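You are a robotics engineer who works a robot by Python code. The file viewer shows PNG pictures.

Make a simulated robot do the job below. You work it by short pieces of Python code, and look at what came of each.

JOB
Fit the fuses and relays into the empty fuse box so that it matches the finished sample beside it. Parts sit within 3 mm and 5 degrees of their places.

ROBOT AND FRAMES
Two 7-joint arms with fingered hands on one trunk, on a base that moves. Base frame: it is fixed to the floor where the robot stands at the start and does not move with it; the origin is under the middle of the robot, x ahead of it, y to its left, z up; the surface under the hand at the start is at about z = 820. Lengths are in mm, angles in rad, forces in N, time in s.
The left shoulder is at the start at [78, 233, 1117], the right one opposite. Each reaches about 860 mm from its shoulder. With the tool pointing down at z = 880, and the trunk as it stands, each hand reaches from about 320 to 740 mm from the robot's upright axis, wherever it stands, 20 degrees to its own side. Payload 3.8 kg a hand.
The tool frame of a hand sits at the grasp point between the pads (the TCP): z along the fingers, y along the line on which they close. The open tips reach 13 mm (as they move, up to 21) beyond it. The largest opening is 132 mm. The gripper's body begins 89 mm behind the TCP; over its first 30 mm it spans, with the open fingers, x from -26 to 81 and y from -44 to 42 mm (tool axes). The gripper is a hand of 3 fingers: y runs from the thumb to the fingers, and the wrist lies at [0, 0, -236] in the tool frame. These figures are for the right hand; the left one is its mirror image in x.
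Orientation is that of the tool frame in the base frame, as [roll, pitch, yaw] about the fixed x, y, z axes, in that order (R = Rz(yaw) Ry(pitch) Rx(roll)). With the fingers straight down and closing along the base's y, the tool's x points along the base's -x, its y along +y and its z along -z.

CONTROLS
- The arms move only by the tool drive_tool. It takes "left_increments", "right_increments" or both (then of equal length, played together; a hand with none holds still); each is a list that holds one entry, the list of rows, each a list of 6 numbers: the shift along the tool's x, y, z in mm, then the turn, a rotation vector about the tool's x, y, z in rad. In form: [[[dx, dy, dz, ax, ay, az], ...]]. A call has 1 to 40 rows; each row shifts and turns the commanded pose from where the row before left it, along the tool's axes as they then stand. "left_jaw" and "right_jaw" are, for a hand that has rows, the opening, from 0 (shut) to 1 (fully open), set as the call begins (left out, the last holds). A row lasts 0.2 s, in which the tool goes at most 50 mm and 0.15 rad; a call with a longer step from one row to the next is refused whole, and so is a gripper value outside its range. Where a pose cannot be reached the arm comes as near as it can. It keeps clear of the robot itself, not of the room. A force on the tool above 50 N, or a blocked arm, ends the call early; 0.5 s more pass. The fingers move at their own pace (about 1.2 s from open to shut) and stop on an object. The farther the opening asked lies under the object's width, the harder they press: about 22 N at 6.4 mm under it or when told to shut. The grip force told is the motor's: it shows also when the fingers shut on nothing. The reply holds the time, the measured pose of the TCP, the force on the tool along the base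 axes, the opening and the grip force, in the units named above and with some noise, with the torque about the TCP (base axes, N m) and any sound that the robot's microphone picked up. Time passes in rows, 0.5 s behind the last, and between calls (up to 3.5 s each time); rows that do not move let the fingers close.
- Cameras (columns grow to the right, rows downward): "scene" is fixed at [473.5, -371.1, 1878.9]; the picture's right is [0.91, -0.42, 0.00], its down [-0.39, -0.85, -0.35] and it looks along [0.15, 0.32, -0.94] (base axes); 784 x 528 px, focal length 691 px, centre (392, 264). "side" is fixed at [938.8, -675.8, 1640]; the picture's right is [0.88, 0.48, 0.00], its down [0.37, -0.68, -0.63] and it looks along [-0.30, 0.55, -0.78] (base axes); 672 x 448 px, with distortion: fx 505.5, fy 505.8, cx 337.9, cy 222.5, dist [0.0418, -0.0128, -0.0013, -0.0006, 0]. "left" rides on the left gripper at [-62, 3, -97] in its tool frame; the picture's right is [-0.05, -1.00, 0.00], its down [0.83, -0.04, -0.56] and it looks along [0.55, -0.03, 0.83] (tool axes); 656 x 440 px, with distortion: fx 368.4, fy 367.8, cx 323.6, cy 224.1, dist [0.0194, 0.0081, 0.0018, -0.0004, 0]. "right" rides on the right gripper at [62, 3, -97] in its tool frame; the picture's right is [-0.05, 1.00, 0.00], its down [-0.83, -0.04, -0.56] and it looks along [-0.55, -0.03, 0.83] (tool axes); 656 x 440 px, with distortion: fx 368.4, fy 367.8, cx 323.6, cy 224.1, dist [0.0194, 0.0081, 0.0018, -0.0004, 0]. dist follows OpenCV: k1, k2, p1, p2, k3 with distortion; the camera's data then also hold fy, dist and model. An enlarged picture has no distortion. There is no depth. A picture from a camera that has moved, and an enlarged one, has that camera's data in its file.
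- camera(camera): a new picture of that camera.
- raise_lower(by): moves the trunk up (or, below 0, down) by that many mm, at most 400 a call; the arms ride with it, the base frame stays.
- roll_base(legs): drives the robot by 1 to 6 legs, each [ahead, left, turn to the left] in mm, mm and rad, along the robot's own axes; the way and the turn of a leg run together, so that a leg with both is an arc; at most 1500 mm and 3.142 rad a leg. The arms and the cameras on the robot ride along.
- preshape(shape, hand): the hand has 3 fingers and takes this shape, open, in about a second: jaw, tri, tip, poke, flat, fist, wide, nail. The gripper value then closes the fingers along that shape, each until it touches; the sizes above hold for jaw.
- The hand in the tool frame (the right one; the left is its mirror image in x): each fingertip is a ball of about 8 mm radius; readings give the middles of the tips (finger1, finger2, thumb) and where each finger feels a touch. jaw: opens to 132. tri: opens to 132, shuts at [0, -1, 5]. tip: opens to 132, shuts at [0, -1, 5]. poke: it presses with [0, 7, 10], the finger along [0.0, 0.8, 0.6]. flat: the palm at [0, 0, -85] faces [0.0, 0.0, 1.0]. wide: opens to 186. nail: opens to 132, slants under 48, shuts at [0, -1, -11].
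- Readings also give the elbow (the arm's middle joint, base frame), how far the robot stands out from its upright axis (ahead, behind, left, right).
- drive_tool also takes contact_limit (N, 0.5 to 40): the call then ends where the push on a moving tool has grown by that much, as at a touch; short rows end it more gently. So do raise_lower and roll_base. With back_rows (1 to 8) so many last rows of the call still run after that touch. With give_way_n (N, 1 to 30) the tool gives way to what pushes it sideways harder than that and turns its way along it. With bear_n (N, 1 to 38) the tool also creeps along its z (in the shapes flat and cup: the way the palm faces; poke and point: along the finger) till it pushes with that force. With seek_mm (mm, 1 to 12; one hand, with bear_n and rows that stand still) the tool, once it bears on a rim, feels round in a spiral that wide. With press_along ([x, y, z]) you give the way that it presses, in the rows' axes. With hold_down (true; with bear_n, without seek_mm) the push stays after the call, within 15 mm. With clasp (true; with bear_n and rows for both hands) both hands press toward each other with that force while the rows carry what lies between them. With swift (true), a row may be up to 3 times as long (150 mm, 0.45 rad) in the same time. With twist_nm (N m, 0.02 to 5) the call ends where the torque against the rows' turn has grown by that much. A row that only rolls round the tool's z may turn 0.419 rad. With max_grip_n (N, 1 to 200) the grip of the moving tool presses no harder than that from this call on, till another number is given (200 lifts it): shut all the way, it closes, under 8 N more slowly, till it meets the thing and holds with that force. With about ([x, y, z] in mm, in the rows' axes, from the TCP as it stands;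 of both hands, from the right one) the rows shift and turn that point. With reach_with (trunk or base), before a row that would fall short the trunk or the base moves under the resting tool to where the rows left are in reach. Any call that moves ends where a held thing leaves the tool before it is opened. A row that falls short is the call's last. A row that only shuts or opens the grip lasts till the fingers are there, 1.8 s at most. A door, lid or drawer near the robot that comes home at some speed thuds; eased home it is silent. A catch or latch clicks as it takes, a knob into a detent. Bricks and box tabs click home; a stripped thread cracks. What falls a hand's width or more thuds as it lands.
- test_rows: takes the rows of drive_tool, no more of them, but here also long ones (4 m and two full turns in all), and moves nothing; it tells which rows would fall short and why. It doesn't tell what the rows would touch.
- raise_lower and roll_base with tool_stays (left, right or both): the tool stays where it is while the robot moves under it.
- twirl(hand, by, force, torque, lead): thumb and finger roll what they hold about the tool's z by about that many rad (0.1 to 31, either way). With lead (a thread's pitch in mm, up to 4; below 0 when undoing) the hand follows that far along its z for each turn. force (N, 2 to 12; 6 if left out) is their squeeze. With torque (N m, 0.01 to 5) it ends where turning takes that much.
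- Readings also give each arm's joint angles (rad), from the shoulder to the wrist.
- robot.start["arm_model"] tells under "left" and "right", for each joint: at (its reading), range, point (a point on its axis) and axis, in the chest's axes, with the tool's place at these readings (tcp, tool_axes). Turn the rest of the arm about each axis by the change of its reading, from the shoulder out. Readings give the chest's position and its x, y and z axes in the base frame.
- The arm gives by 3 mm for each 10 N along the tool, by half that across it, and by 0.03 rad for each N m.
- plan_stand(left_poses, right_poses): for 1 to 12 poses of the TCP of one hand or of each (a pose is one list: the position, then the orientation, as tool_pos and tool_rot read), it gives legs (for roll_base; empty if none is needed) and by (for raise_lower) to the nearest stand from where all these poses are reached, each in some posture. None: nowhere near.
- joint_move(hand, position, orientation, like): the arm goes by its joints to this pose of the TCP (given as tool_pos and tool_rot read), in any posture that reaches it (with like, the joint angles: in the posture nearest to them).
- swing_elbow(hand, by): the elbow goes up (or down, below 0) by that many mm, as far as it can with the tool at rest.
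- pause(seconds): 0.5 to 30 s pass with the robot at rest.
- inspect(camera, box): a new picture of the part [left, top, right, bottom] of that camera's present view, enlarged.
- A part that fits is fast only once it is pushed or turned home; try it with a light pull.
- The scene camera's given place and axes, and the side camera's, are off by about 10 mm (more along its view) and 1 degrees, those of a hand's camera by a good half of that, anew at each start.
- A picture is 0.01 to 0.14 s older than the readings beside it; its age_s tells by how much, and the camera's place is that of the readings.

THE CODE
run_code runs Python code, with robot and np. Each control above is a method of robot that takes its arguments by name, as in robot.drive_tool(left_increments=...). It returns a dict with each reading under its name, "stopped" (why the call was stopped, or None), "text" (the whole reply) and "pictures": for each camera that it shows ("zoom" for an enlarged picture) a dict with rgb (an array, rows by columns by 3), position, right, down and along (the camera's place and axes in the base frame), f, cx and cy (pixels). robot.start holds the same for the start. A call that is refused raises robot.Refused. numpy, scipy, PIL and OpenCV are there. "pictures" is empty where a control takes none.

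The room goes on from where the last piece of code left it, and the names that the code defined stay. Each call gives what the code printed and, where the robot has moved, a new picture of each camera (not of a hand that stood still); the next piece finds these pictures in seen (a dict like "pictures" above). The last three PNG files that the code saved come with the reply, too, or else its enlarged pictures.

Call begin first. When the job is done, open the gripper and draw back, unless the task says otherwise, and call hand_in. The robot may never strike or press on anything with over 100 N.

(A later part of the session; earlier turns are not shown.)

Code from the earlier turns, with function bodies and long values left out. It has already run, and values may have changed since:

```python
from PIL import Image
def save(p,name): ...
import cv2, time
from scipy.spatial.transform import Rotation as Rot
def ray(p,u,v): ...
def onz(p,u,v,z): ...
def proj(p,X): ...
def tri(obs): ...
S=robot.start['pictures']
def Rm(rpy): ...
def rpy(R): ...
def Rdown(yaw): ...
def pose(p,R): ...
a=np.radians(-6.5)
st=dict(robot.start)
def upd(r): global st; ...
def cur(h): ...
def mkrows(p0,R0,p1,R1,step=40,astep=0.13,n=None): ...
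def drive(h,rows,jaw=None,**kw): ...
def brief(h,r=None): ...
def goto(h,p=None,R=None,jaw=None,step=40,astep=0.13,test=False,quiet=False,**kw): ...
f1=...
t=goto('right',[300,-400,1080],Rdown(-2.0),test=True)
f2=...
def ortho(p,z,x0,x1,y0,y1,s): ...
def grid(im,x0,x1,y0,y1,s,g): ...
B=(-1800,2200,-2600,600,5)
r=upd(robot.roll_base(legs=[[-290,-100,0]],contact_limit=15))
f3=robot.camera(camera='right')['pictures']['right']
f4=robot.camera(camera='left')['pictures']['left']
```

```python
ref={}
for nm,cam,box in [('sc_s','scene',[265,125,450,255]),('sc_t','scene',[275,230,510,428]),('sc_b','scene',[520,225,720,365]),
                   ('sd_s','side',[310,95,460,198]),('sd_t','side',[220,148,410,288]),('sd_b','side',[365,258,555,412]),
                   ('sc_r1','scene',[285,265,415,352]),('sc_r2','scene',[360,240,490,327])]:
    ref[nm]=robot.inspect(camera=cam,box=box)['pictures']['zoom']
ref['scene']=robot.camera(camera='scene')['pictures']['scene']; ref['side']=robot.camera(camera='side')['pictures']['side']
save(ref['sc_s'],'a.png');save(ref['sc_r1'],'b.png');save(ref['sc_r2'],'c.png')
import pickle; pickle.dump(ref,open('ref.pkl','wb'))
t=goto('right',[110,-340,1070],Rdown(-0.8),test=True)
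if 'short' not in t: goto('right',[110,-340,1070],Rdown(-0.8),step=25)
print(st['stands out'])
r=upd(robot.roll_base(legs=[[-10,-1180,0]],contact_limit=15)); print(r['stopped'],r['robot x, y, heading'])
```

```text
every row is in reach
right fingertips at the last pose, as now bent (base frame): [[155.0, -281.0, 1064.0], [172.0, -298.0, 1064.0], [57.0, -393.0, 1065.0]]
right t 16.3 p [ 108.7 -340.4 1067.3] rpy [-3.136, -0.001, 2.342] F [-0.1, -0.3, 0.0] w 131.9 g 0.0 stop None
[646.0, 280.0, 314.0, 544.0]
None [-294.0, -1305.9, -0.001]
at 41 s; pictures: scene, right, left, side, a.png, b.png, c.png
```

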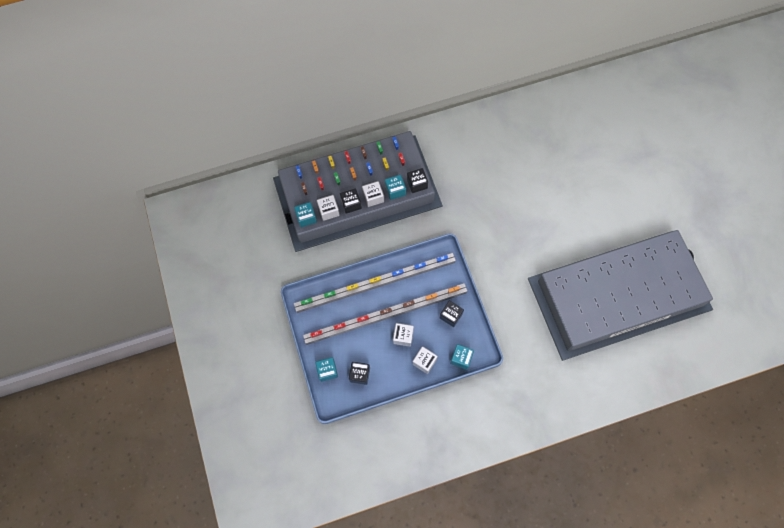

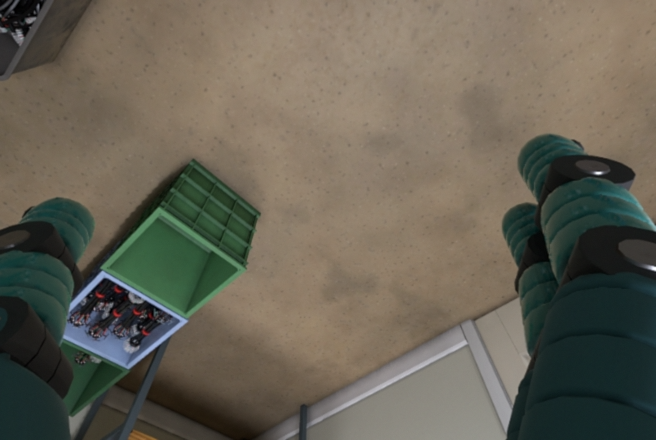

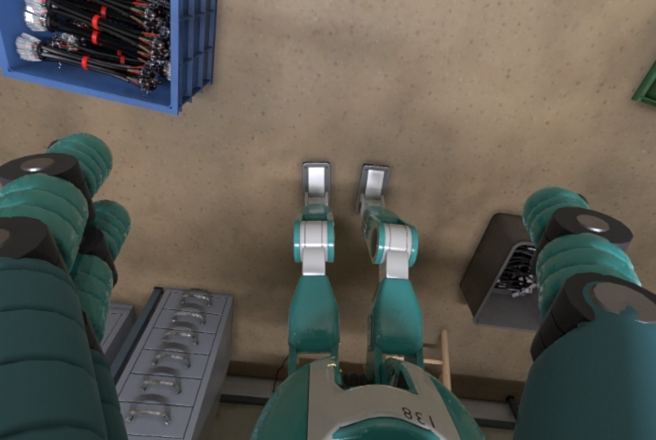

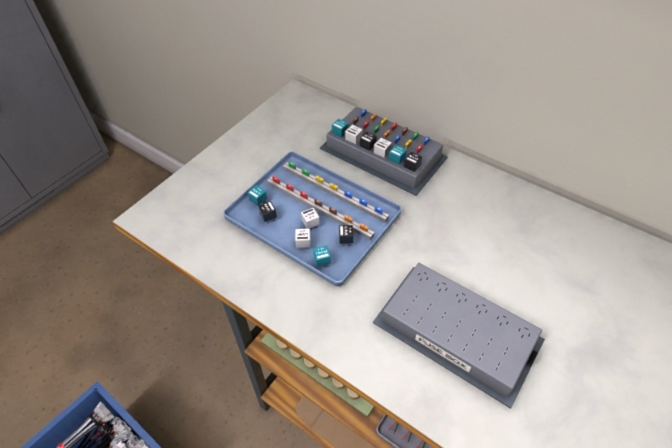

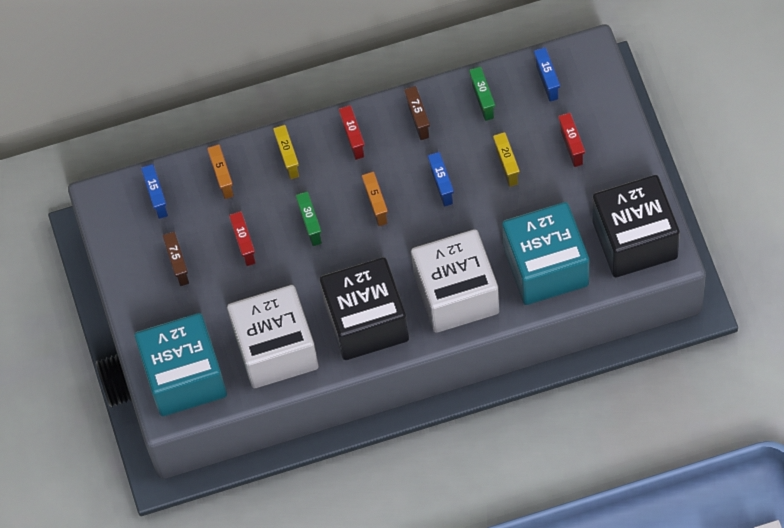

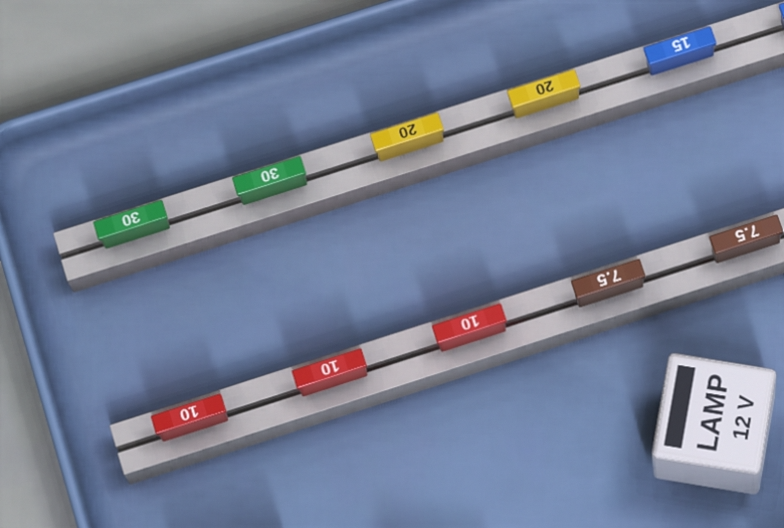

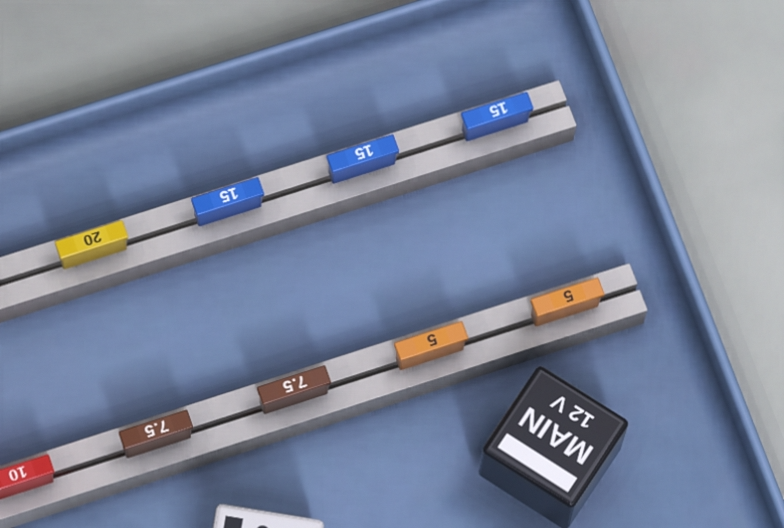

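```python
r=upd(robot.roll_base(legs=[[930,0,0],[0,0,float(np.pi/2+a)]],contact_limit=15)); print(r['stopped'],r['robot x, y, heading'],r['stands out'])
AM=robot.start['arm_model']
def fk_chest(h,q,full=False):
    m=AM[h];R=np.eye(3);t=np.zeros(3);pts=[];axs=[]
    for i in range(7):
        ax=np.array(m['axis'][i]);ax=ax/np.linalg.norm(ax);pt=np.array(m['point'][i])
        pts.append(R@pt+t);axs.append(R@ax)
        Ri=Rot.from_rotvec(ax*(q[i]-m['at'][i])).as_matrix()
        t=t+R@(pt-Ri@pt);R=R@Ri
    p=R@np.array(m['tcp'])+t;Rt=R@np.array(m['tool_axes']).T
    return (p,Rt,np.array(pts),np.array(axs)) if full else (p,Rt)
def fk(h,q,cp=None,cR=None):
    if cp is None: cp=np.array(st['chest position']);cR=np.array(st['chest axes']).T
    p,R=fk_chest(h,q);return cp+cR@p,cR@R
for h in('left','right'):
    p,R=fk(h,st[h+'_joint angles']);print(h,p,cur(h)[0],Rot.from_matrix(R.T@cur(h)[1]).as_rotvec())
print(r['text'])
```

```text
None [626.6, -1317.4, 1.43] [646.0, 280.0, 314.0, 544.0]
left [ 602.57 -746.15 1068.73] [ 603.9 -745.3 1068.9] [ 0.  0. -0.]
right [ 917.14 -959.85 1066.06] [ 918.7 -960.  1066.3] [ 0. -0. -0.]
time: 70.9
left_tool_pos: [603.9, -745.3, 1068.9]
left_tool_rot: [-3.141, 0.002, -1.704]
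left_ft_force: [0.3, -0.9, -0.4]
left_wrist_torque: [0.03, 0.0, 0.0]
left_grip_width: 132.0
left_grasp_force: 0.0
left_shape: jaw
left_fingertips: [[-11.9, 74.3, 6.3], [11.9, 74.3, 5.5], [-0.3, -75.1, 3.6]]
left_joint angles: [2.721, -0.253, 2.206, 1.276, 1.185, 1.707, -1.953]
left_elbow: [651.7, -1036.4, 1250.5]
right_tool_pos: [918.7, -960.0, 1066.3]
right_tool_rot: [-3.138, 0.001, -2.508]
right_ft_force: [-0.5, -0.8, 0.4]
right_wrist_torque: [0.03, 0.0, -0.02]
right_grip_width: 131.9
right_grasp_force: 0.1
right_shape: jaw
right_fingertips: [[12.3, 73.6, 4.9], [-12.0, 73.7, 4.7], [0.7, -75.1, 4.0]]
right_joint angles: [-0.428, 2.299, 1.302, 1.929, 2.171, -1.63, 0.183]
right_elbow: [1117.7, -1180.4, 1271.7]
trunk travel left (down, up): [-401.0, 81.0]
robot x, y, heading: [626.6, -1317.4, 1.43]
stands out: [646.0, 280.0, 314.0, 544.0]
chest position: [628.0, -1280.3, 1101.2]
chest axes: [[0.1263, 0.9068, -0.4022], [-0.9904, 0.1379, 0.0], [0.0554, 0.3984, 0.9155]]
at 71 s; pictures: scene, right, left, side
```

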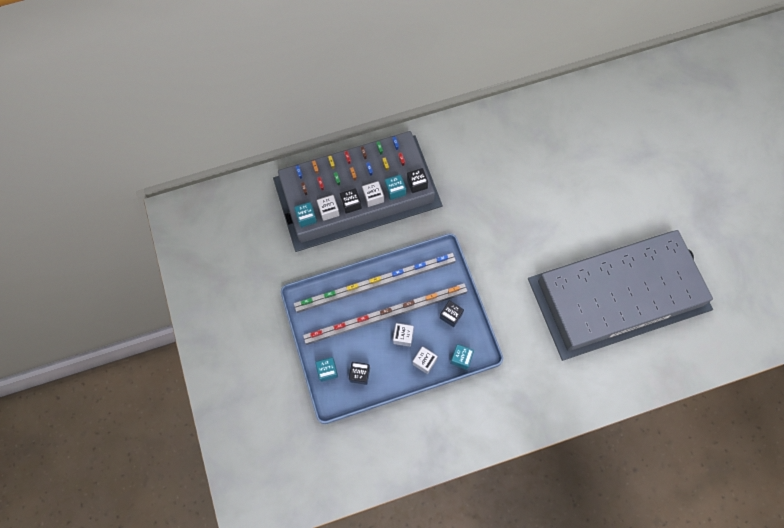

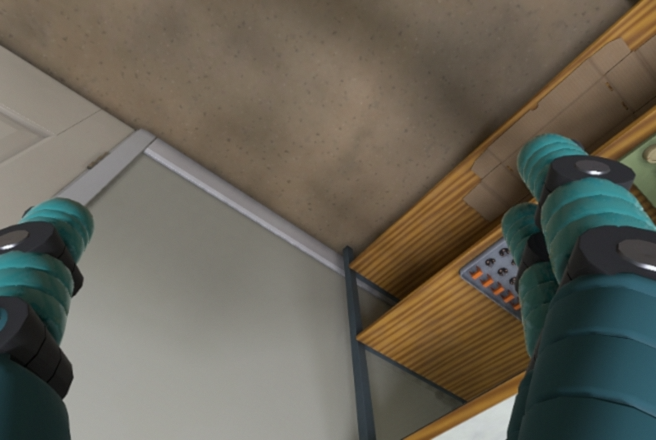

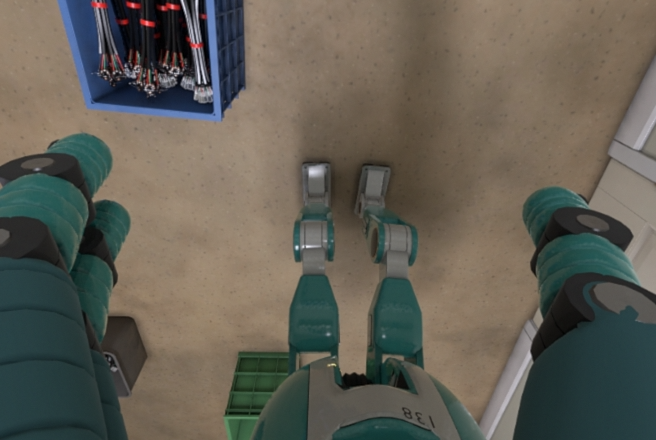

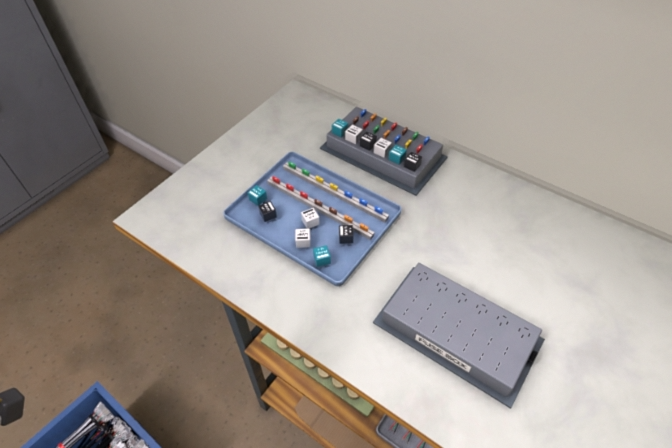

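```python
from scipy.optimize import least_squares, minimize
cp0=np.array([35.,0,1101]);cR0=np.array(robot.start['chest axes']).T
def jac(h,q):
    p,R,pts,axs=fk_chest(h,q,True)
    return p,R,np.concatenate([np.cross(axs,p-pts),axs*300],1).T
def ik(h,p,R,q0,cp=cp0,cR=cR0,it=60,free7=False):
    rg=np.array(AM[h]['range']);mid=rg.mean(1);hw=(rg[:,1]-rg[:,0])/2
    pt=cR.T@(np.array(p)-cp);Rt=cR.T@R;q=np.array(q0,float)
    for k in range(it):
        pc,Rc,J=jac(h,q)
        er=np.cross(Rc[:,2],Rt[:,2]) if free7 else Rot.from_matrix(Rt@Rc.T).as_rotvec()
        e=np.concatenate([pt-pc,300*er])
        Jp=J.T@np.linalg.inv(J@J.T+100*np.eye(6))
        x=(q-mid)/hw; g=-x**7*0.5
        dq=Jp@e+((np.eye(7)-Jp@J)@g if k<it-8 else 0)
        dq*=min(1,0.3/max(np.abs(dq).max(),1e-9))
        q=np.clip(q+dq,rg[:,0],rg[:,1])
    pc,Rc,J=jac(h,q)
    er=np.cross(Rc[:,2],Rt[:,2]) if free7 else Rot.from_matrix(Rt@Rc.T).as_rotvec()
    err=np.linalg.norm(np.concatenate([pt-pc,300*er]))
    marg=np.minimum(q-rg[:,0],rg[:,1]-q)
    return q,err,marg
q0r=[0.8,1.0,0.8,1.6,1.6,-1.5,0]
t0=time.time()
xs=[300,400,450,500,550,600,650,700]
print('   y ',xs)
for y in [300,200,100,0,-100,-200,-300,-400,-500,-600,-700]:
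    row=[]
    for x in xs:
        best=-1
        for qq in (q0r,[0.2,1.76,1.3,2.0,2.1,-1.6,0]):
            q,err,m=ik('right',[x,y,880],Rdown(0),qq,free7=True,it=40)
            if err<1 and m[:6].min()>best: best=m[:6].min();bq=q
        row.append('%5.2f'%best)
    print(y,' '.join(row), bq)
print(time.time()-t0)
```

```text
y  [300, 400, 450, 500, 550, 600, 650, 700]
300  0.16 -1.00 -1.00 -1.00 -1.00 -1.00 -1.00 -1.00 [ 2.31 -0.24 -1.4   0.97  1.79 -1.45  1.82]
200  0.50  0.52  0.48  0.38 -1.00 -1.00 -1.00 -1.00 [ 2.14 -0.02 -1.36  0.7   1.66 -1.54  1.04]
100  0.57  0.60  0.57  0.54  0.49  0.41 -1.00 -1.00 [ 2.06  0.08 -1.23  0.47  1.51 -1.59  0.69]
0  0.26  0.55  0.60  0.57  0.54  0.50  0.41 -1.00 [ 2.    0.28 -1.22  0.51  1.49 -1.6   0.53]
-100  0.03  0.36  0.54  0.58  0.56  0.52  0.47 -1.00 [ 1.96  0.62 -1.38  0.9   1.66 -1.54  0.6 ]
-200  0.04  0.26  0.45  0.56  0.55  0.53  0.48  0.36 [ 1.91  0.54 -1.07  0.39  1.37 -1.62  0.16]
-300  0.04  0.31  0.47  0.53  0.53  0.51  0.47  0.25 [ 1.87  0.64 -0.97  0.29  1.28 -1.63 -0.05]
-400  0.18  0.51  0.52  0.51  0.50  0.48  0.43 -1.00 [ 1.77  1.07 -1.23  0.82  1.61 -1.57  0.09]
-500  0.43  0.62  0.54  0.49  0.47  0.44 -1.00 -1.00 [ 1.65  1.29 -1.16  0.91  1.63 -1.57 -0.03]
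-600  0.43  0.60  0.52  0.46  0.42 -1.00 -1.00 -1.00 [ 1.5   1.4  -1.    0.8   1.59 -1.59 -0.3 ]
-700  0.47  0.53  0.44 -1.00 -1.00 -1.00 -1.00 -1.00 [ 1.14  1.6  -0.75  0.8   1.66 -1.57 -1.36]
1.2878994941711426
at 71 s; pictures: none, as the robot has not moved
```

```python
def leg_to(x,y,hd=None):
    X,Y,H=st['robot x, y, heading'];d=np.array([x-X,y-Y])
    return [float(d@[np.cos(H),np.sin(H)]),float(d@[-np.sin(H),np.cos(H)]),0.]
r=upd(robot.roll_base(legs=[[0,0,1.32-st['robot x, y, heading'][2]]],contact_limit=15)); print(r['stopped'],r['robot x, y, heading'])
r=upd(robot.roll_base(legs=[leg_to(780,-800)],contact_limit=15)); print(r['stopped'],r['robot x, y, heading'],r['stands out'])
```

```text
None [626.0, -1312.4, 1.32]
None [778.1, -804.5, 1.323] [646.0, 280.0, 314.0, 544.0]
at 83 s; pictures: scene, right, left, side
```

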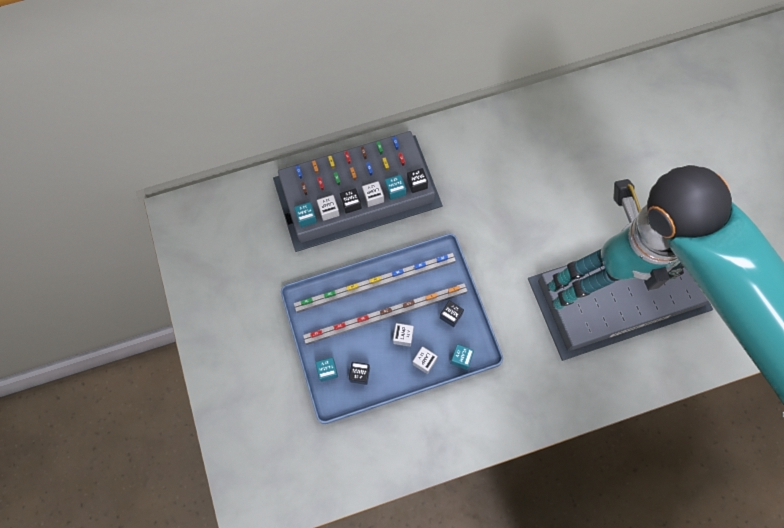

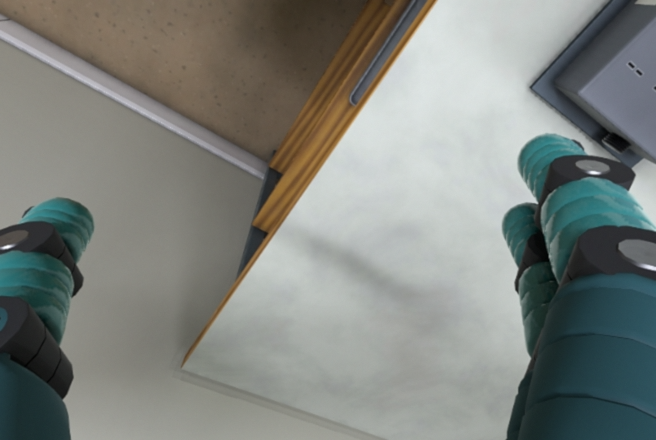

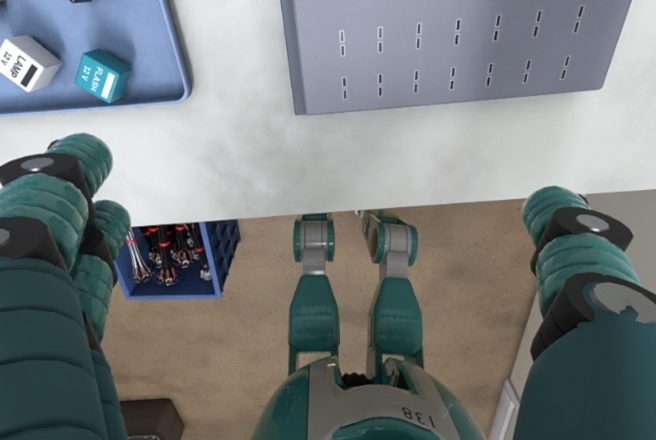

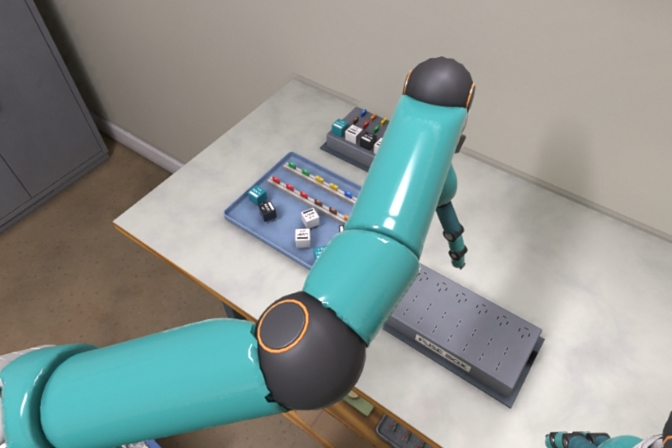

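```python
r=upd(robot.roll_base(legs=[leg_to(801,-655)],contact_limit=15)); print(r['text'])
```

```text
time: 87.2
left_tool_pos: [841.8, -85.5, 1069.2]
left_tool_rot: [3.141, 0.002, -1.815]
left_ft_force: [1.1, 0.2, 0.0]
left_wrist_torque: [-0.06, 0.0, -0.01]
left_grip_width: 132.0
left_grasp_force: 0.2
left_shape: jaw
left_fingertips: [[-11.9, 74.3, 6.3], [11.9, 74.3, 5.5], [-0.3, -75.1, 3.6]]
left_joint angles: [2.721, -0.251, 2.206, 1.276, 1.185, 1.707, -1.953]
left_elbow: [856.2, -379.2, 1251.9]
right_tool_pos: [1131.4, -332.1, 1066.0]
right_tool_rot: [-3.138, 0.001, -2.62]
right_ft_force: [0.2, -0.5, 0.1]
right_wrist_torque: [0.0, 0.0, 0.02]
right_grip_width: 131.9
right_grasp_force: 0.1
right_shape: jaw
right_fingertips: [[12.3, 73.6, 4.9], [-12.0, 73.7, 4.7], [0.7, -75.1, 4.0]]
right_joint angles: [-0.428, 2.299, 1.302, 1.929, 2.171, -1.63, 0.183]
right_elbow: [1304.5, -572.7, 1269.8]
trunk travel left (down, up): [-401.0, 81.0]
robot x, y, heading: [802.1, -649.9, 1.329]
stands out: [646.0, 280.0, 314.0, 544.0]
chest position: [808.7, -618.4, 1102.2]
chest axes: [[0.2251, 0.8873, -0.4024], [-0.9693, 0.2458, -0.0003], [0.0986, 0.3901, 0.9155]]
at 87 s; pictures: scene, right, left, side
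```

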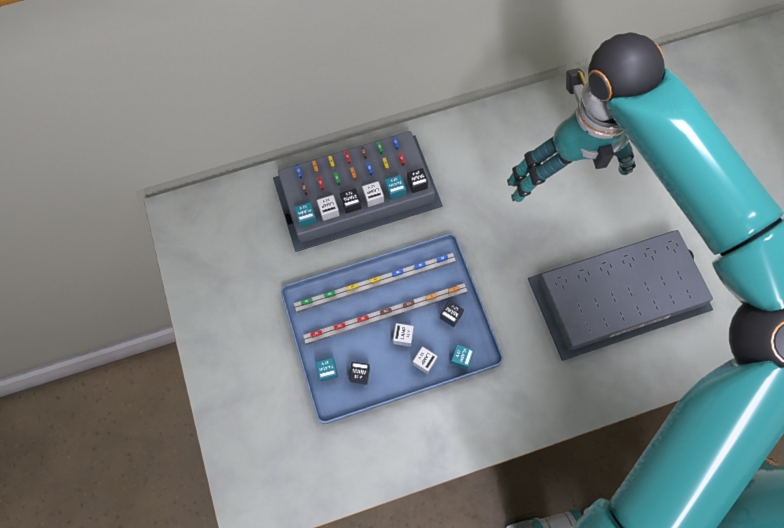

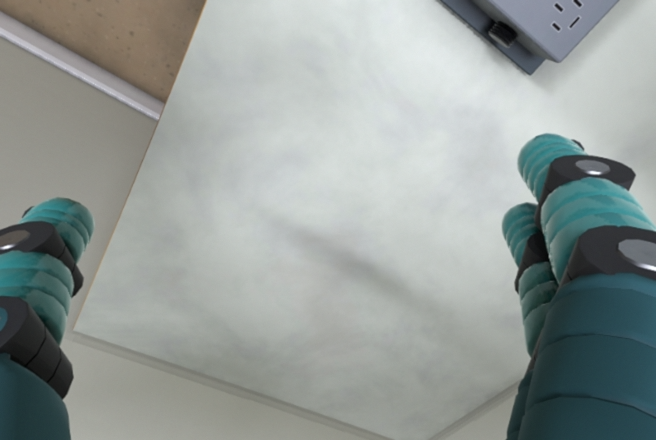

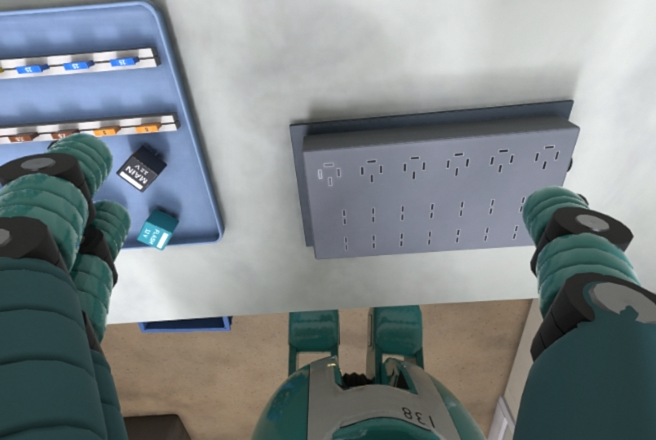

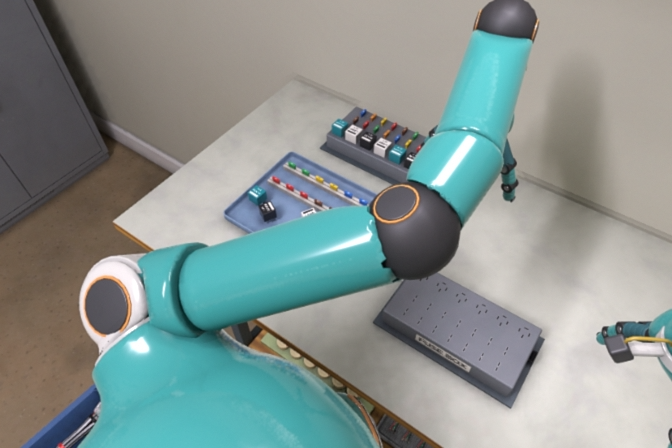

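```python
def chest(): return np.array(st['chest position']),np.array(st['chest axes']).T
def uv2xy(u,v,z): return np.array([np.cos(a)*u-np.sin(a)*v,np.sin(a)*u+np.cos(a)*v,z])
def elbow(h,q):
    cp,cR=chest();return cp+cR@fk_chest(h,q,True)[2][3]
rng=np.random.default_rng(0)
rgL=np.array(AM['left']['range'])
for nm,P,yaw in [('trayfar',[480,-10,900],a+np.pi),('boxfar',[1050,-190,900],a+np.pi/2),('boxnear',[860,-240,900],a+np.pi/2)]:
    sols=[]
    for k in range(60):
        q,err,m=ik('left',P,Rdown(yaw),rng.uniform(rgL[:,0],rgL[:,1]),*chest(),it=80)
        if err<1 and not any(np.abs(q-s[0]).max()<0.5 for s in sols): sols.append((q,m.min()))
    print(nm)
    for q,m in sorted(sols,key=lambda s:-s[1])[:8]: print('  ',q,round(m,2),elbow('left',q))
```

```text
trayfar
   [ 1.8   1.53 -1.46  1.36 -1.35  1.45  0.36] 0.55 [ 370.16 -286.73 1164.81]
   [ 2.11  0.27  1.9   1.36  1.47  1.54 -1.04] 0.47 [ 700.5  -211.98 1142.62]
   [ 2.09  0.26  1.87  1.36 -1.64 -1.57  2.1 ] 0.44 [ 700.98 -211.55 1135.55]
   [ 1.64  1.52 -1.21  1.36  1.72 -1.52 -2.77] 0.23 [ 366.32 -286.5  1145.74]
   [-0.78  2.44  0.77  1.16 -0.88  1.22  0.16] 0.12 [ 423.52 -291.31 1220.75]
   [-0.92  2.39  1.02  1.15  2.11 -1.29 -2.92] 0.08 [ 409.78 -292.91 1203.38]
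boxfar
   [ 2.22  0.28 -1.57  1.09 -1.26  1.42 -0.2 ] 0.59 [ 757.89 -243.28 1172.17]
   [ 2.36  0.26 -1.83  1.09  2.15 -1.27  2.87] 0.13 [ 768.36 -260.03 1208.71]
   [ 1.98  0.23 -1.14  1.08  1.46 -1.69  2.97] 0.03 [ 756.32 -236.48 1103.76]
boxnear
   [ 2.14  0.88 -1.54  2.   -1.38  1.35  0.11] 0.51 [ 569.05 -203.71 1195.26]
   [ 2.68  0.72 -2.21  1.99  2.18 -0.83  3.  ] 0.0 [ 630.13 -270.07 1325.31]
   [ 1.95  0.86 -1.3   2.    1.67 -1.54 -3.  ] 0.0 [ 564.42 -194.93 1143.83]
at 87 s; pictures: none, as the robot has not moved
```

```python
P=[820,-150,1070];R=Rdown(a+np.pi/2)
q,err,m=ik('left',P,R,[2.2,0.7,-1.55,1.6,-1.3,1.45,0],*chest());print(q,err,m)
r=upd(robot.joint_move(hand='left',position=P,orientation=[float(x) for x in rpy(R)],like=[float(x) for x in q])); brief('left'); print(st['left_joint angles'],st['left_elbow'])
r=upd(robot.preshape(shape='tip',hand='left')); print(r['left_fingertips'],r['left_grip_width'])
Z=[0,0,0,0,0,0]
r=drive('left',[Z],jaw=0.15); print(r['text'])
```

```text
[ 2.43  1.02 -1.56  1.62 -1.06  1.62 -0.34] 4.657583517715387e-13 [0.53 1.42 1.   0.89 1.8  0.39 2.66]
Traceback (most recent call last):
  File "code15", line 4, in <module>
    r=upd(robot.joint_move(hand='left',position=P,orientation=[float(x) for x in rpy(R)],like=[float(x) for x in q])); brief('left'); print(st['left_joint angles'],st['left_elbow'])
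          ~~~~~~~~~~~~~~~~^^^^^^^^^^^^^^^^^^^^^^^^^^^^^^^^^^^^^^^^^^^^^^^^^^^^^^^^^^^^^^^^^^^^^^^^^^^^^^^^^^^^^^^^^^
Refused: it found no way there; nothing moved
at 87 s; pictures: scene, side
```

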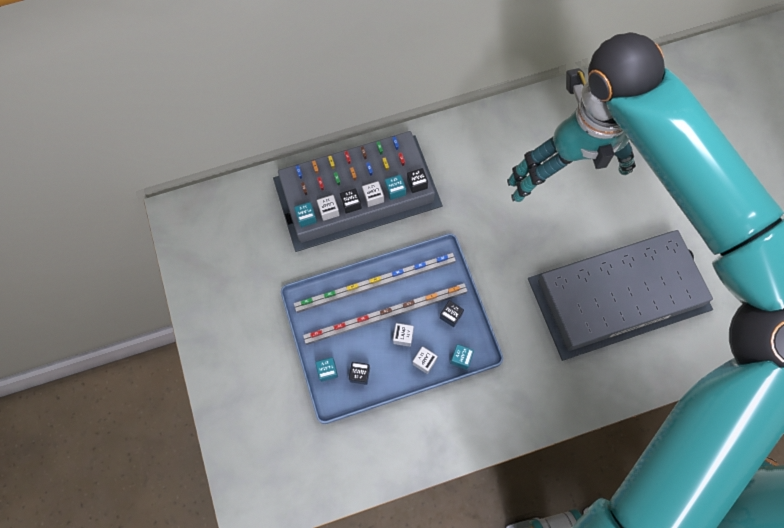

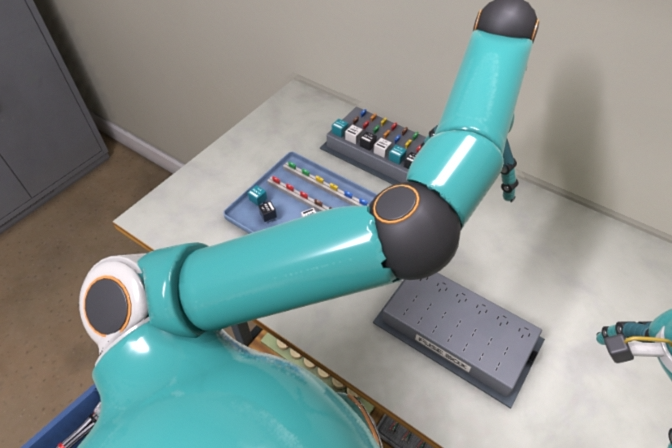

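```python
def xy2uv(p): return np.array([np.cos(a)*p[0]+np.sin(a)*p[1],-np.sin(a)*p[0]+np.cos(a)*p[1],p[2]])
qA=np.array(st['left_joint angles']);qE=q.copy()
way=[qA,np.array([2.45,0.3,1.9,1.5,1.3,1.6,-1.6]),np.array([2.2,0.6,1.5,1.3,1.1,0.8,-1.4]),np.array([2.0,0.8,0.7,1.2,0.6,0.3,-1.1]),np.array([1.9,0.9,0.0,1.2,0.,0.3,-0.8]),
     np.array([2.0,1.0,-0.7,1.25,-0.5,0.4,-0.6]),np.array([2.25,1.05,-1.3,1.45,-0.9,0.9,-0.4]),qE]
cp,cR=chest()
for i in range(len(way)-1):
    for s in (0,0.5):
        qq=way[i]*(1-s)+way[i+1]*s;p,R,pts,_=fk_chest('left',qq,True)
        print(i+s,'tcp uvz',xy2uv(cp+cR@p).round(),'wrist',xy2uv(cp+cR@pts[5]).round(),'elbow',xy2uv(cp+cR@pts[3]).round())
print('chest',xy2uv(cp),'right hand',xy2uv(cur('right')[0]))
```

```text
0 tcp uvz [ 846.   11. 1070.] wrist [ 845.   11. 1306.] elbow [ 892. -280. 1254.]
0.5 tcp uvz [ 681.   50. 1061.] wrist [ 656.   35. 1295.] elbow [ 820. -213. 1263.]
1 tcp uvz [ 501.   23. 1035.] wrist [ 479.   -8. 1268.] elbow [ 733. -165. 1254.]
1.5 tcp uvz [ 294.    3. 1085.] wrist [ 410.  -26. 1288.] elbow [ 679. -145. 1232.]
2 tcp uvz [ 144.  -50. 1211.] wrist [ 358.  -49. 1311.] elbow [ 624. -137. 1208.]
2.5 tcp uvz [ 151. -124. 1450.] wrist [ 373.  -74. 1388.] elbow [ 592. -137. 1194.]
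3 tcp uvz [ 291.  -93. 1626.] wrist [ 426.  -65. 1434.] elbow [ 564. -140. 1179.]
3.5 tcp uvz [ 463.  -59. 1682.] wrist [ 502.  -44. 1450.] elbow [ 555. -141. 1172.]
4 tcp uvz [ 639.   16. 1653.] wrist [ 577.   -7. 1426.] elbow [ 547. -142. 1161.]
4.5 tcp uvz [ 795.   41. 1594.] wrist [ 648.    5. 1412.] elbow [ 544. -145. 1175.]
5 tcp uvz [ 902.   85. 1475.] wrist [ 699.   23. 1371.] elbow [ 540. -149. 1185.]
5.5 tcp uvz [ 986.   41. 1343.] wrist [ 753.    5. 1355.] elbow [ 544. -155. 1213.]
6 tcp uvz [ 977.   26. 1192.] wrist [ 784.   -8. 1324.] elbow [ 545. -165. 1238.]
6.5 tcp uvz [ 923.  -23. 1109.] wrist [ 812.  -33. 1317.] elbow [ 553. -171. 1258.]
chest [ 873.51 -522.88 1102.2 ] right hand [1161.72 -201.89 1066.  ]
at 87 s; pictures: none, as the robot has not moved
```

```python
def jmove(h,qq):
    p,R=fk(h,qq)
    r=upd(robot.joint_move(hand=h,position=[float(x) for x in p],orientation=[float(x) for x in rpy(R)],like=[float(x) for x in qq]))
    print(np.array(st[h+'_joint angles']),'want',np.array(qq),xy2uv(cur(h)[0]).round(),st['stopped'])
    return r
for qq in way[1:]:
    r=jmove('left',qq)
    if r['stopped'] or np.abs(np.array(st['left_joint angles'])-qq).max()>0.7: break
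```

```text
[ 2.43  0.29  1.89  1.5   1.32  1.61 -1.6 ] want [ 2.45  0.3   1.9   1.5   1.3   1.6  -1.6 ] [ 501.   22. 1035.] None
[ 2.22  0.6   1.52  1.3   1.07  0.78 -1.39] want [ 2.2  0.6  1.5  1.3  1.1  0.8 -1.4] [ 142.  -51. 1214.] None
[ 2.01  0.8   0.71  1.2   0.58  0.3  -1.09] want [ 2.   0.8  0.7  1.2  0.6  0.3 -1.1] [ 291.  -96. 1630.] None
[ 1.9   0.9  -0.01  1.2   0.03  0.3  -0.83] want [ 1.9  0.9  0.   1.2  0.   0.3 -0.8] [ 638.   13. 1655.] None
[ 2.    1.   -0.7   1.25 -0.52  0.4  -0.6 ] want [ 2.    1.   -0.7   1.25 -0.5   0.4  -0.6 ] [ 904.   81. 1480.] None
[ 2.22  1.04 -1.25  1.45 -0.94  0.92 -0.38] want [ 2.25  1.05 -1.3   1.45 -0.9   0.9  -0.4 ] [ 978.   25. 1193.] None
[ 2.4   1.03 -1.51  1.63 -1.09  1.65 -0.32] want [ 2.43  1.02 -1.56  1.62 -1.06  1.62 -0.34] [ 830.  -55. 1072.] None
at 100 s; pictures: scene, left, side
```

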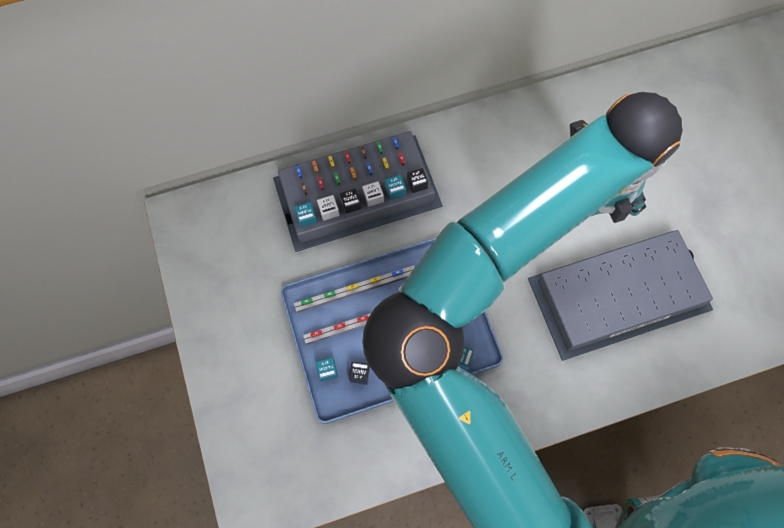

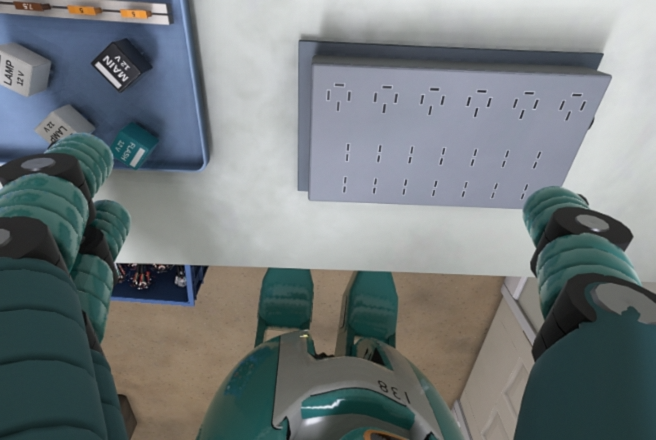

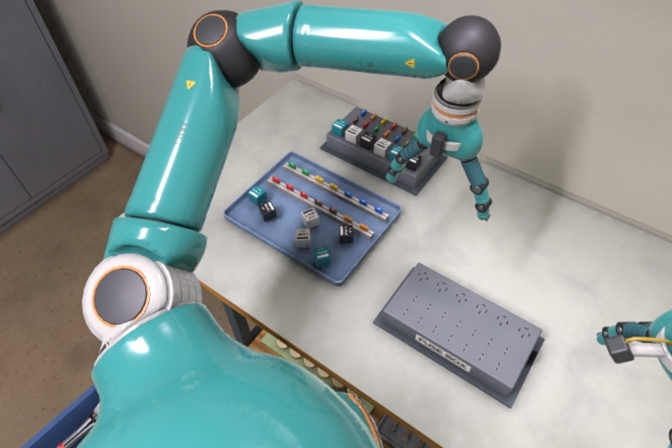

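```python
Z=[0.,0,0,0,0,0]
ims=[]
def zoom_at(cam,X,half_mm,pic=None):
    p=pic or robot.camera(camera=cam)['pictures'][cam]
    u,v=proj(p,X)[0];d=(np.array(X)-p['position'])@p['along'];hw=half_mm*p['f']/d
    H,W=p['rgb'].shape[:2];hh=hw*H/W
    box=[max(0,u-hw),max(0,v-hh),min(W,u+hw),min(H,v+hh)]
    return robot.inspect(camera=cam,box=[int(round(x)) for x in box])['pictures']['zoom']
for shp in ('tip','nail','jaw'):
    r=upd(robot.preshape(shape=shp,hand='left')); print(shp,r['left_fingertips'],r['left_grip_width'])
    for w in (40,16,5):
        r=drive('left',[Z],jaw=w/132); print('  ',w,r['left_fingertips'],r['left_grip_width'],r['left_grasp_force'],r['time'])
        if w==16:
            im1=robot.camera(camera='left')['pictures']['left']['rgb'];im2=zoom_at('side',cur('left')[0]+[0,0,40],110)['rgb']
            ims.append(np.hstack([im1,im2[:440]]))
for i,im in enumerate(ims): Image.fromarray(im.astype(np.uint8)).save('abc'[i]+'.png')
```

```text
tip [[-11.9, 74.3, 6.3], [11.9, 74.3, 5.5], [0.1, -75.8, 4.5]] 132.1
   40 [[-11.3, 28.8, 4.7], [11.6, 27.4, 4.8], [-0.2, -29.1, 4.9]] 39.0 0.1 103.3
   16 [[-12.1, 15.6, 5.6], [12.0, 16.0, 5.0], [-0.1, -17.3, 3.6]] 16.1 0.1 104.6
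   5 [[-11.7, 5.7, 3.2], [11.6, 5.8, 3.0], [0.0, -5.0, 0.5]] 5.6 0.1 105.5
nail [[-12.2, 72.8, 5.6], [11.9, 72.1, 5.2], [0.1, -72.0, 5.4]] 124.8
   40 [[-12.1, 28.2, -11.2], [12.7, 28.2, -11.0], [0.7, -28.2, -11.6]] 39.3 0.1 109.2
   16 [[-11.6, 16.7, -10.7], [11.7, 15.8, -10.7], [0.5, -17.2, -12.0]] 15.6 0.1 110.8
   5 [[-12.0, 9.2, -10.6], [11.4, 9.0, -10.9], [-0.5, -10.5, -13.0]] 4.5 0.1 111.9
jaw [[-11.9, 71.9, 5.4], [11.5, 72.1, 6.5], [-0.5, -73.6, 4.7]] 131.0
   40 [[-11.7, 26.6, 5.3], [11.9, 27.0, 4.9], [-0.4, -28.2, 3.1]] 38.9 0.1 115.1
   16 [[-12.4, 15.7, 5.4], [11.8, 15.0, 5.0], [0.1, -14.7, 4.2]] 15.7 0.1 116.5
   5 [[-12.6, 7.1, 3.1], [12.0, 7.3, 2.7], [-0.5, -3.4, 0.2]] 5.5 0.0 117.6
at 118 s; pictures: scene, left, side, a.png, b.png, c.png
```

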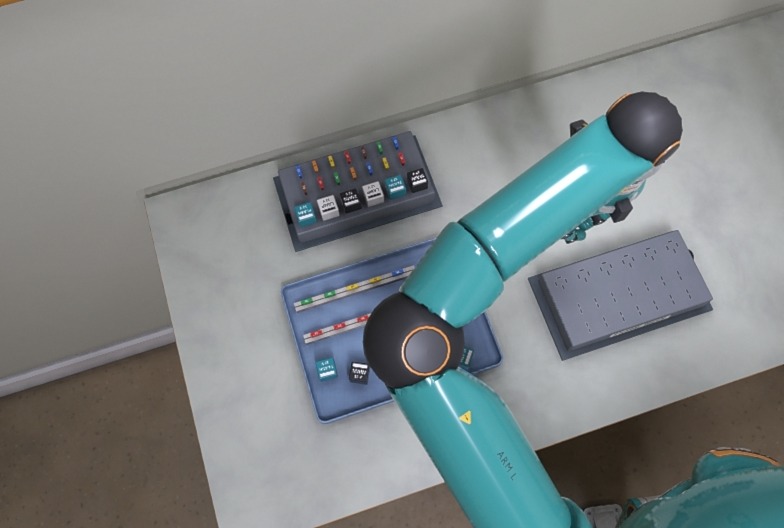

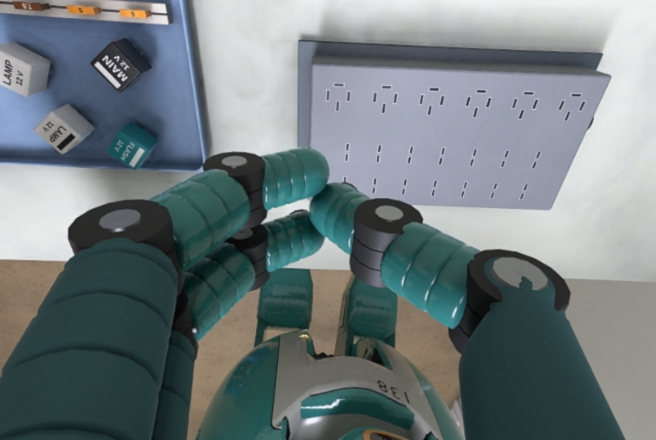

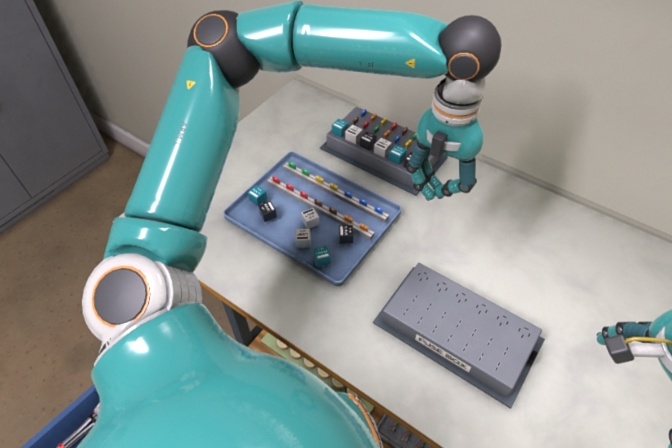

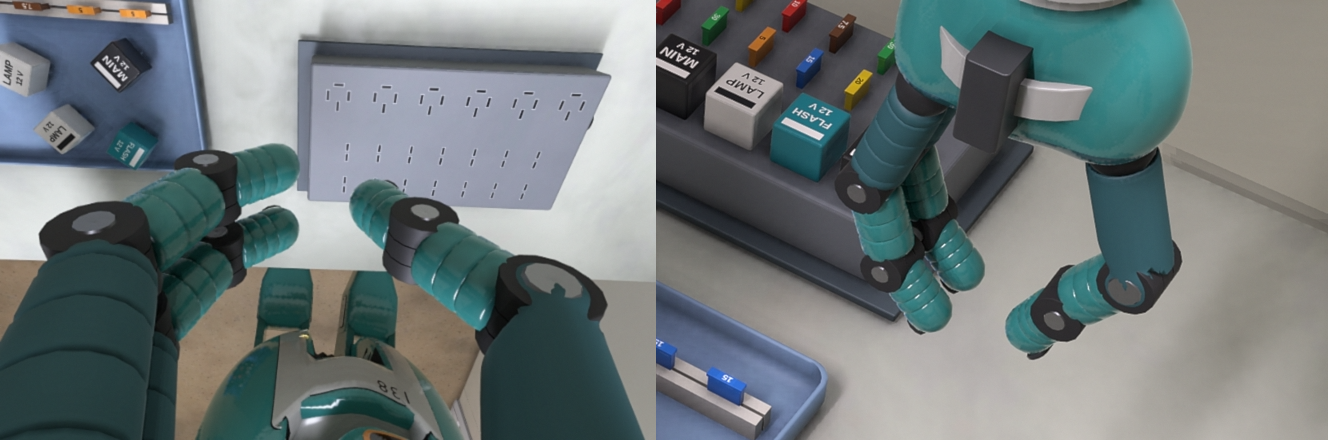

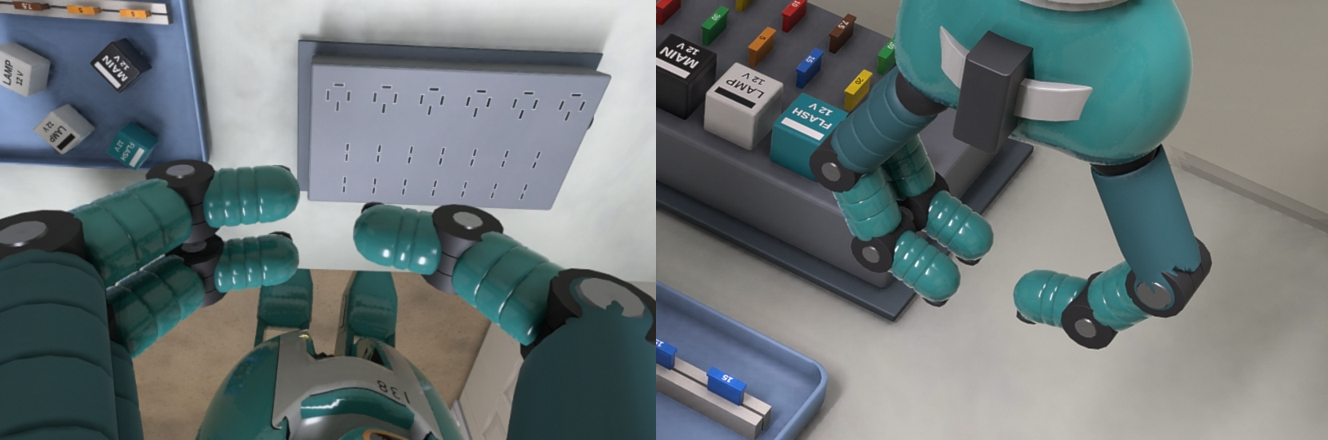

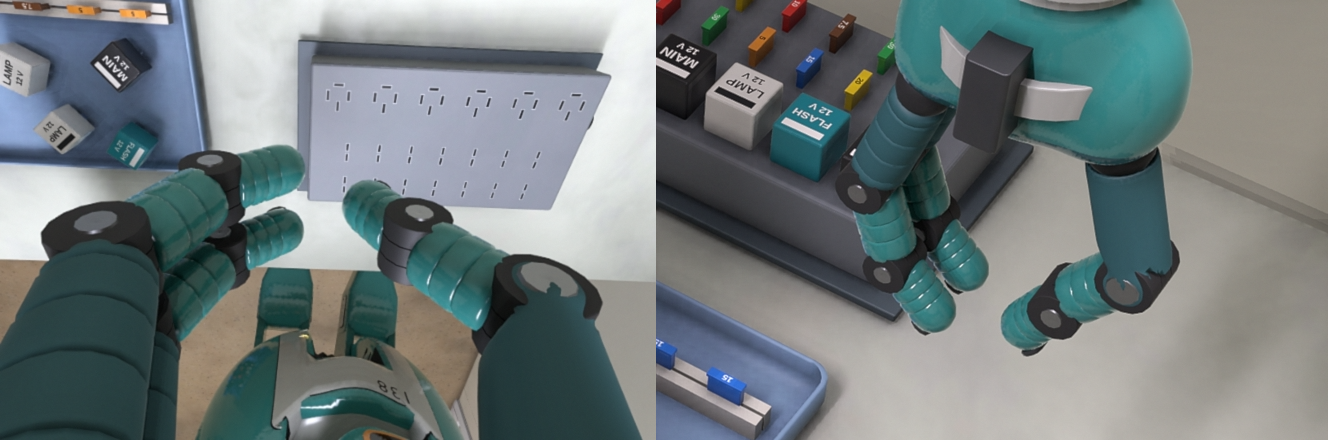

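```python
r=upd(robot.preshape(shape='jaw',hand='left'))
for i in range(4):
    r=robot.camera(camera='left');p=r['pictures']['left'];print(p['position'],np.round(p['along'],4).tolist(),r.get('time'),r.get('left_tool_pos'))
for i in range(4):
    r=upd(robot.pause(seconds=0.5));print(r['left_tool_pos'],r['left_tool_rot'],r['left_ft_force'],r['time'])
goto('left',uv2xy(965,-50,980),Rdown(a+np.pi/2),step=25)
p=robot.camera(camera='left')['pictures']['left']
zz=zoom_at('left',uv2xy(965,-100,860),60,p);save(zz,'a.png')
```

```text
[ 822.1  -89.1 1169.5] [-0.0325, -0.5516, -0.8335] None None
[ 822.1  -89.1 1169.5] [-0.0325, -0.5516, -0.8335] None None
[ 822.1  -89.1 1169.5] [-0.0325, -0.5516, -0.8335] None None
[ 822.1  -89.1 1169.5] [-0.0325, -0.5516, -0.8335] None None
[818.8, -148.9, 1072.5] [-3.14, 0.002, -1.684] [-0.3, -0.6, 0.9] 119.4
[818.8, -148.9, 1072.5] [-3.14, 0.002, -1.684] [-0.3, -0.5, -0.1] 119.9
[818.8, -148.9, 1072.5] [-3.14, 0.002, -1.684] [0.3, -0.6, 0.7] 120.4
[818.8, -148.9, 1072.5] [-3.14, 0.002, -1.684] [-0.3, 0.6, -0.4] 120.9
left t 122.8 p [ 952.4 -162.1  977.8] rpy [3.141, 0.002, -1.683] F [0.3, 0.7, 0.7] w 131.1 g 0.0 stop None
at 123 s; pictures: scene, left, side, a.png
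```

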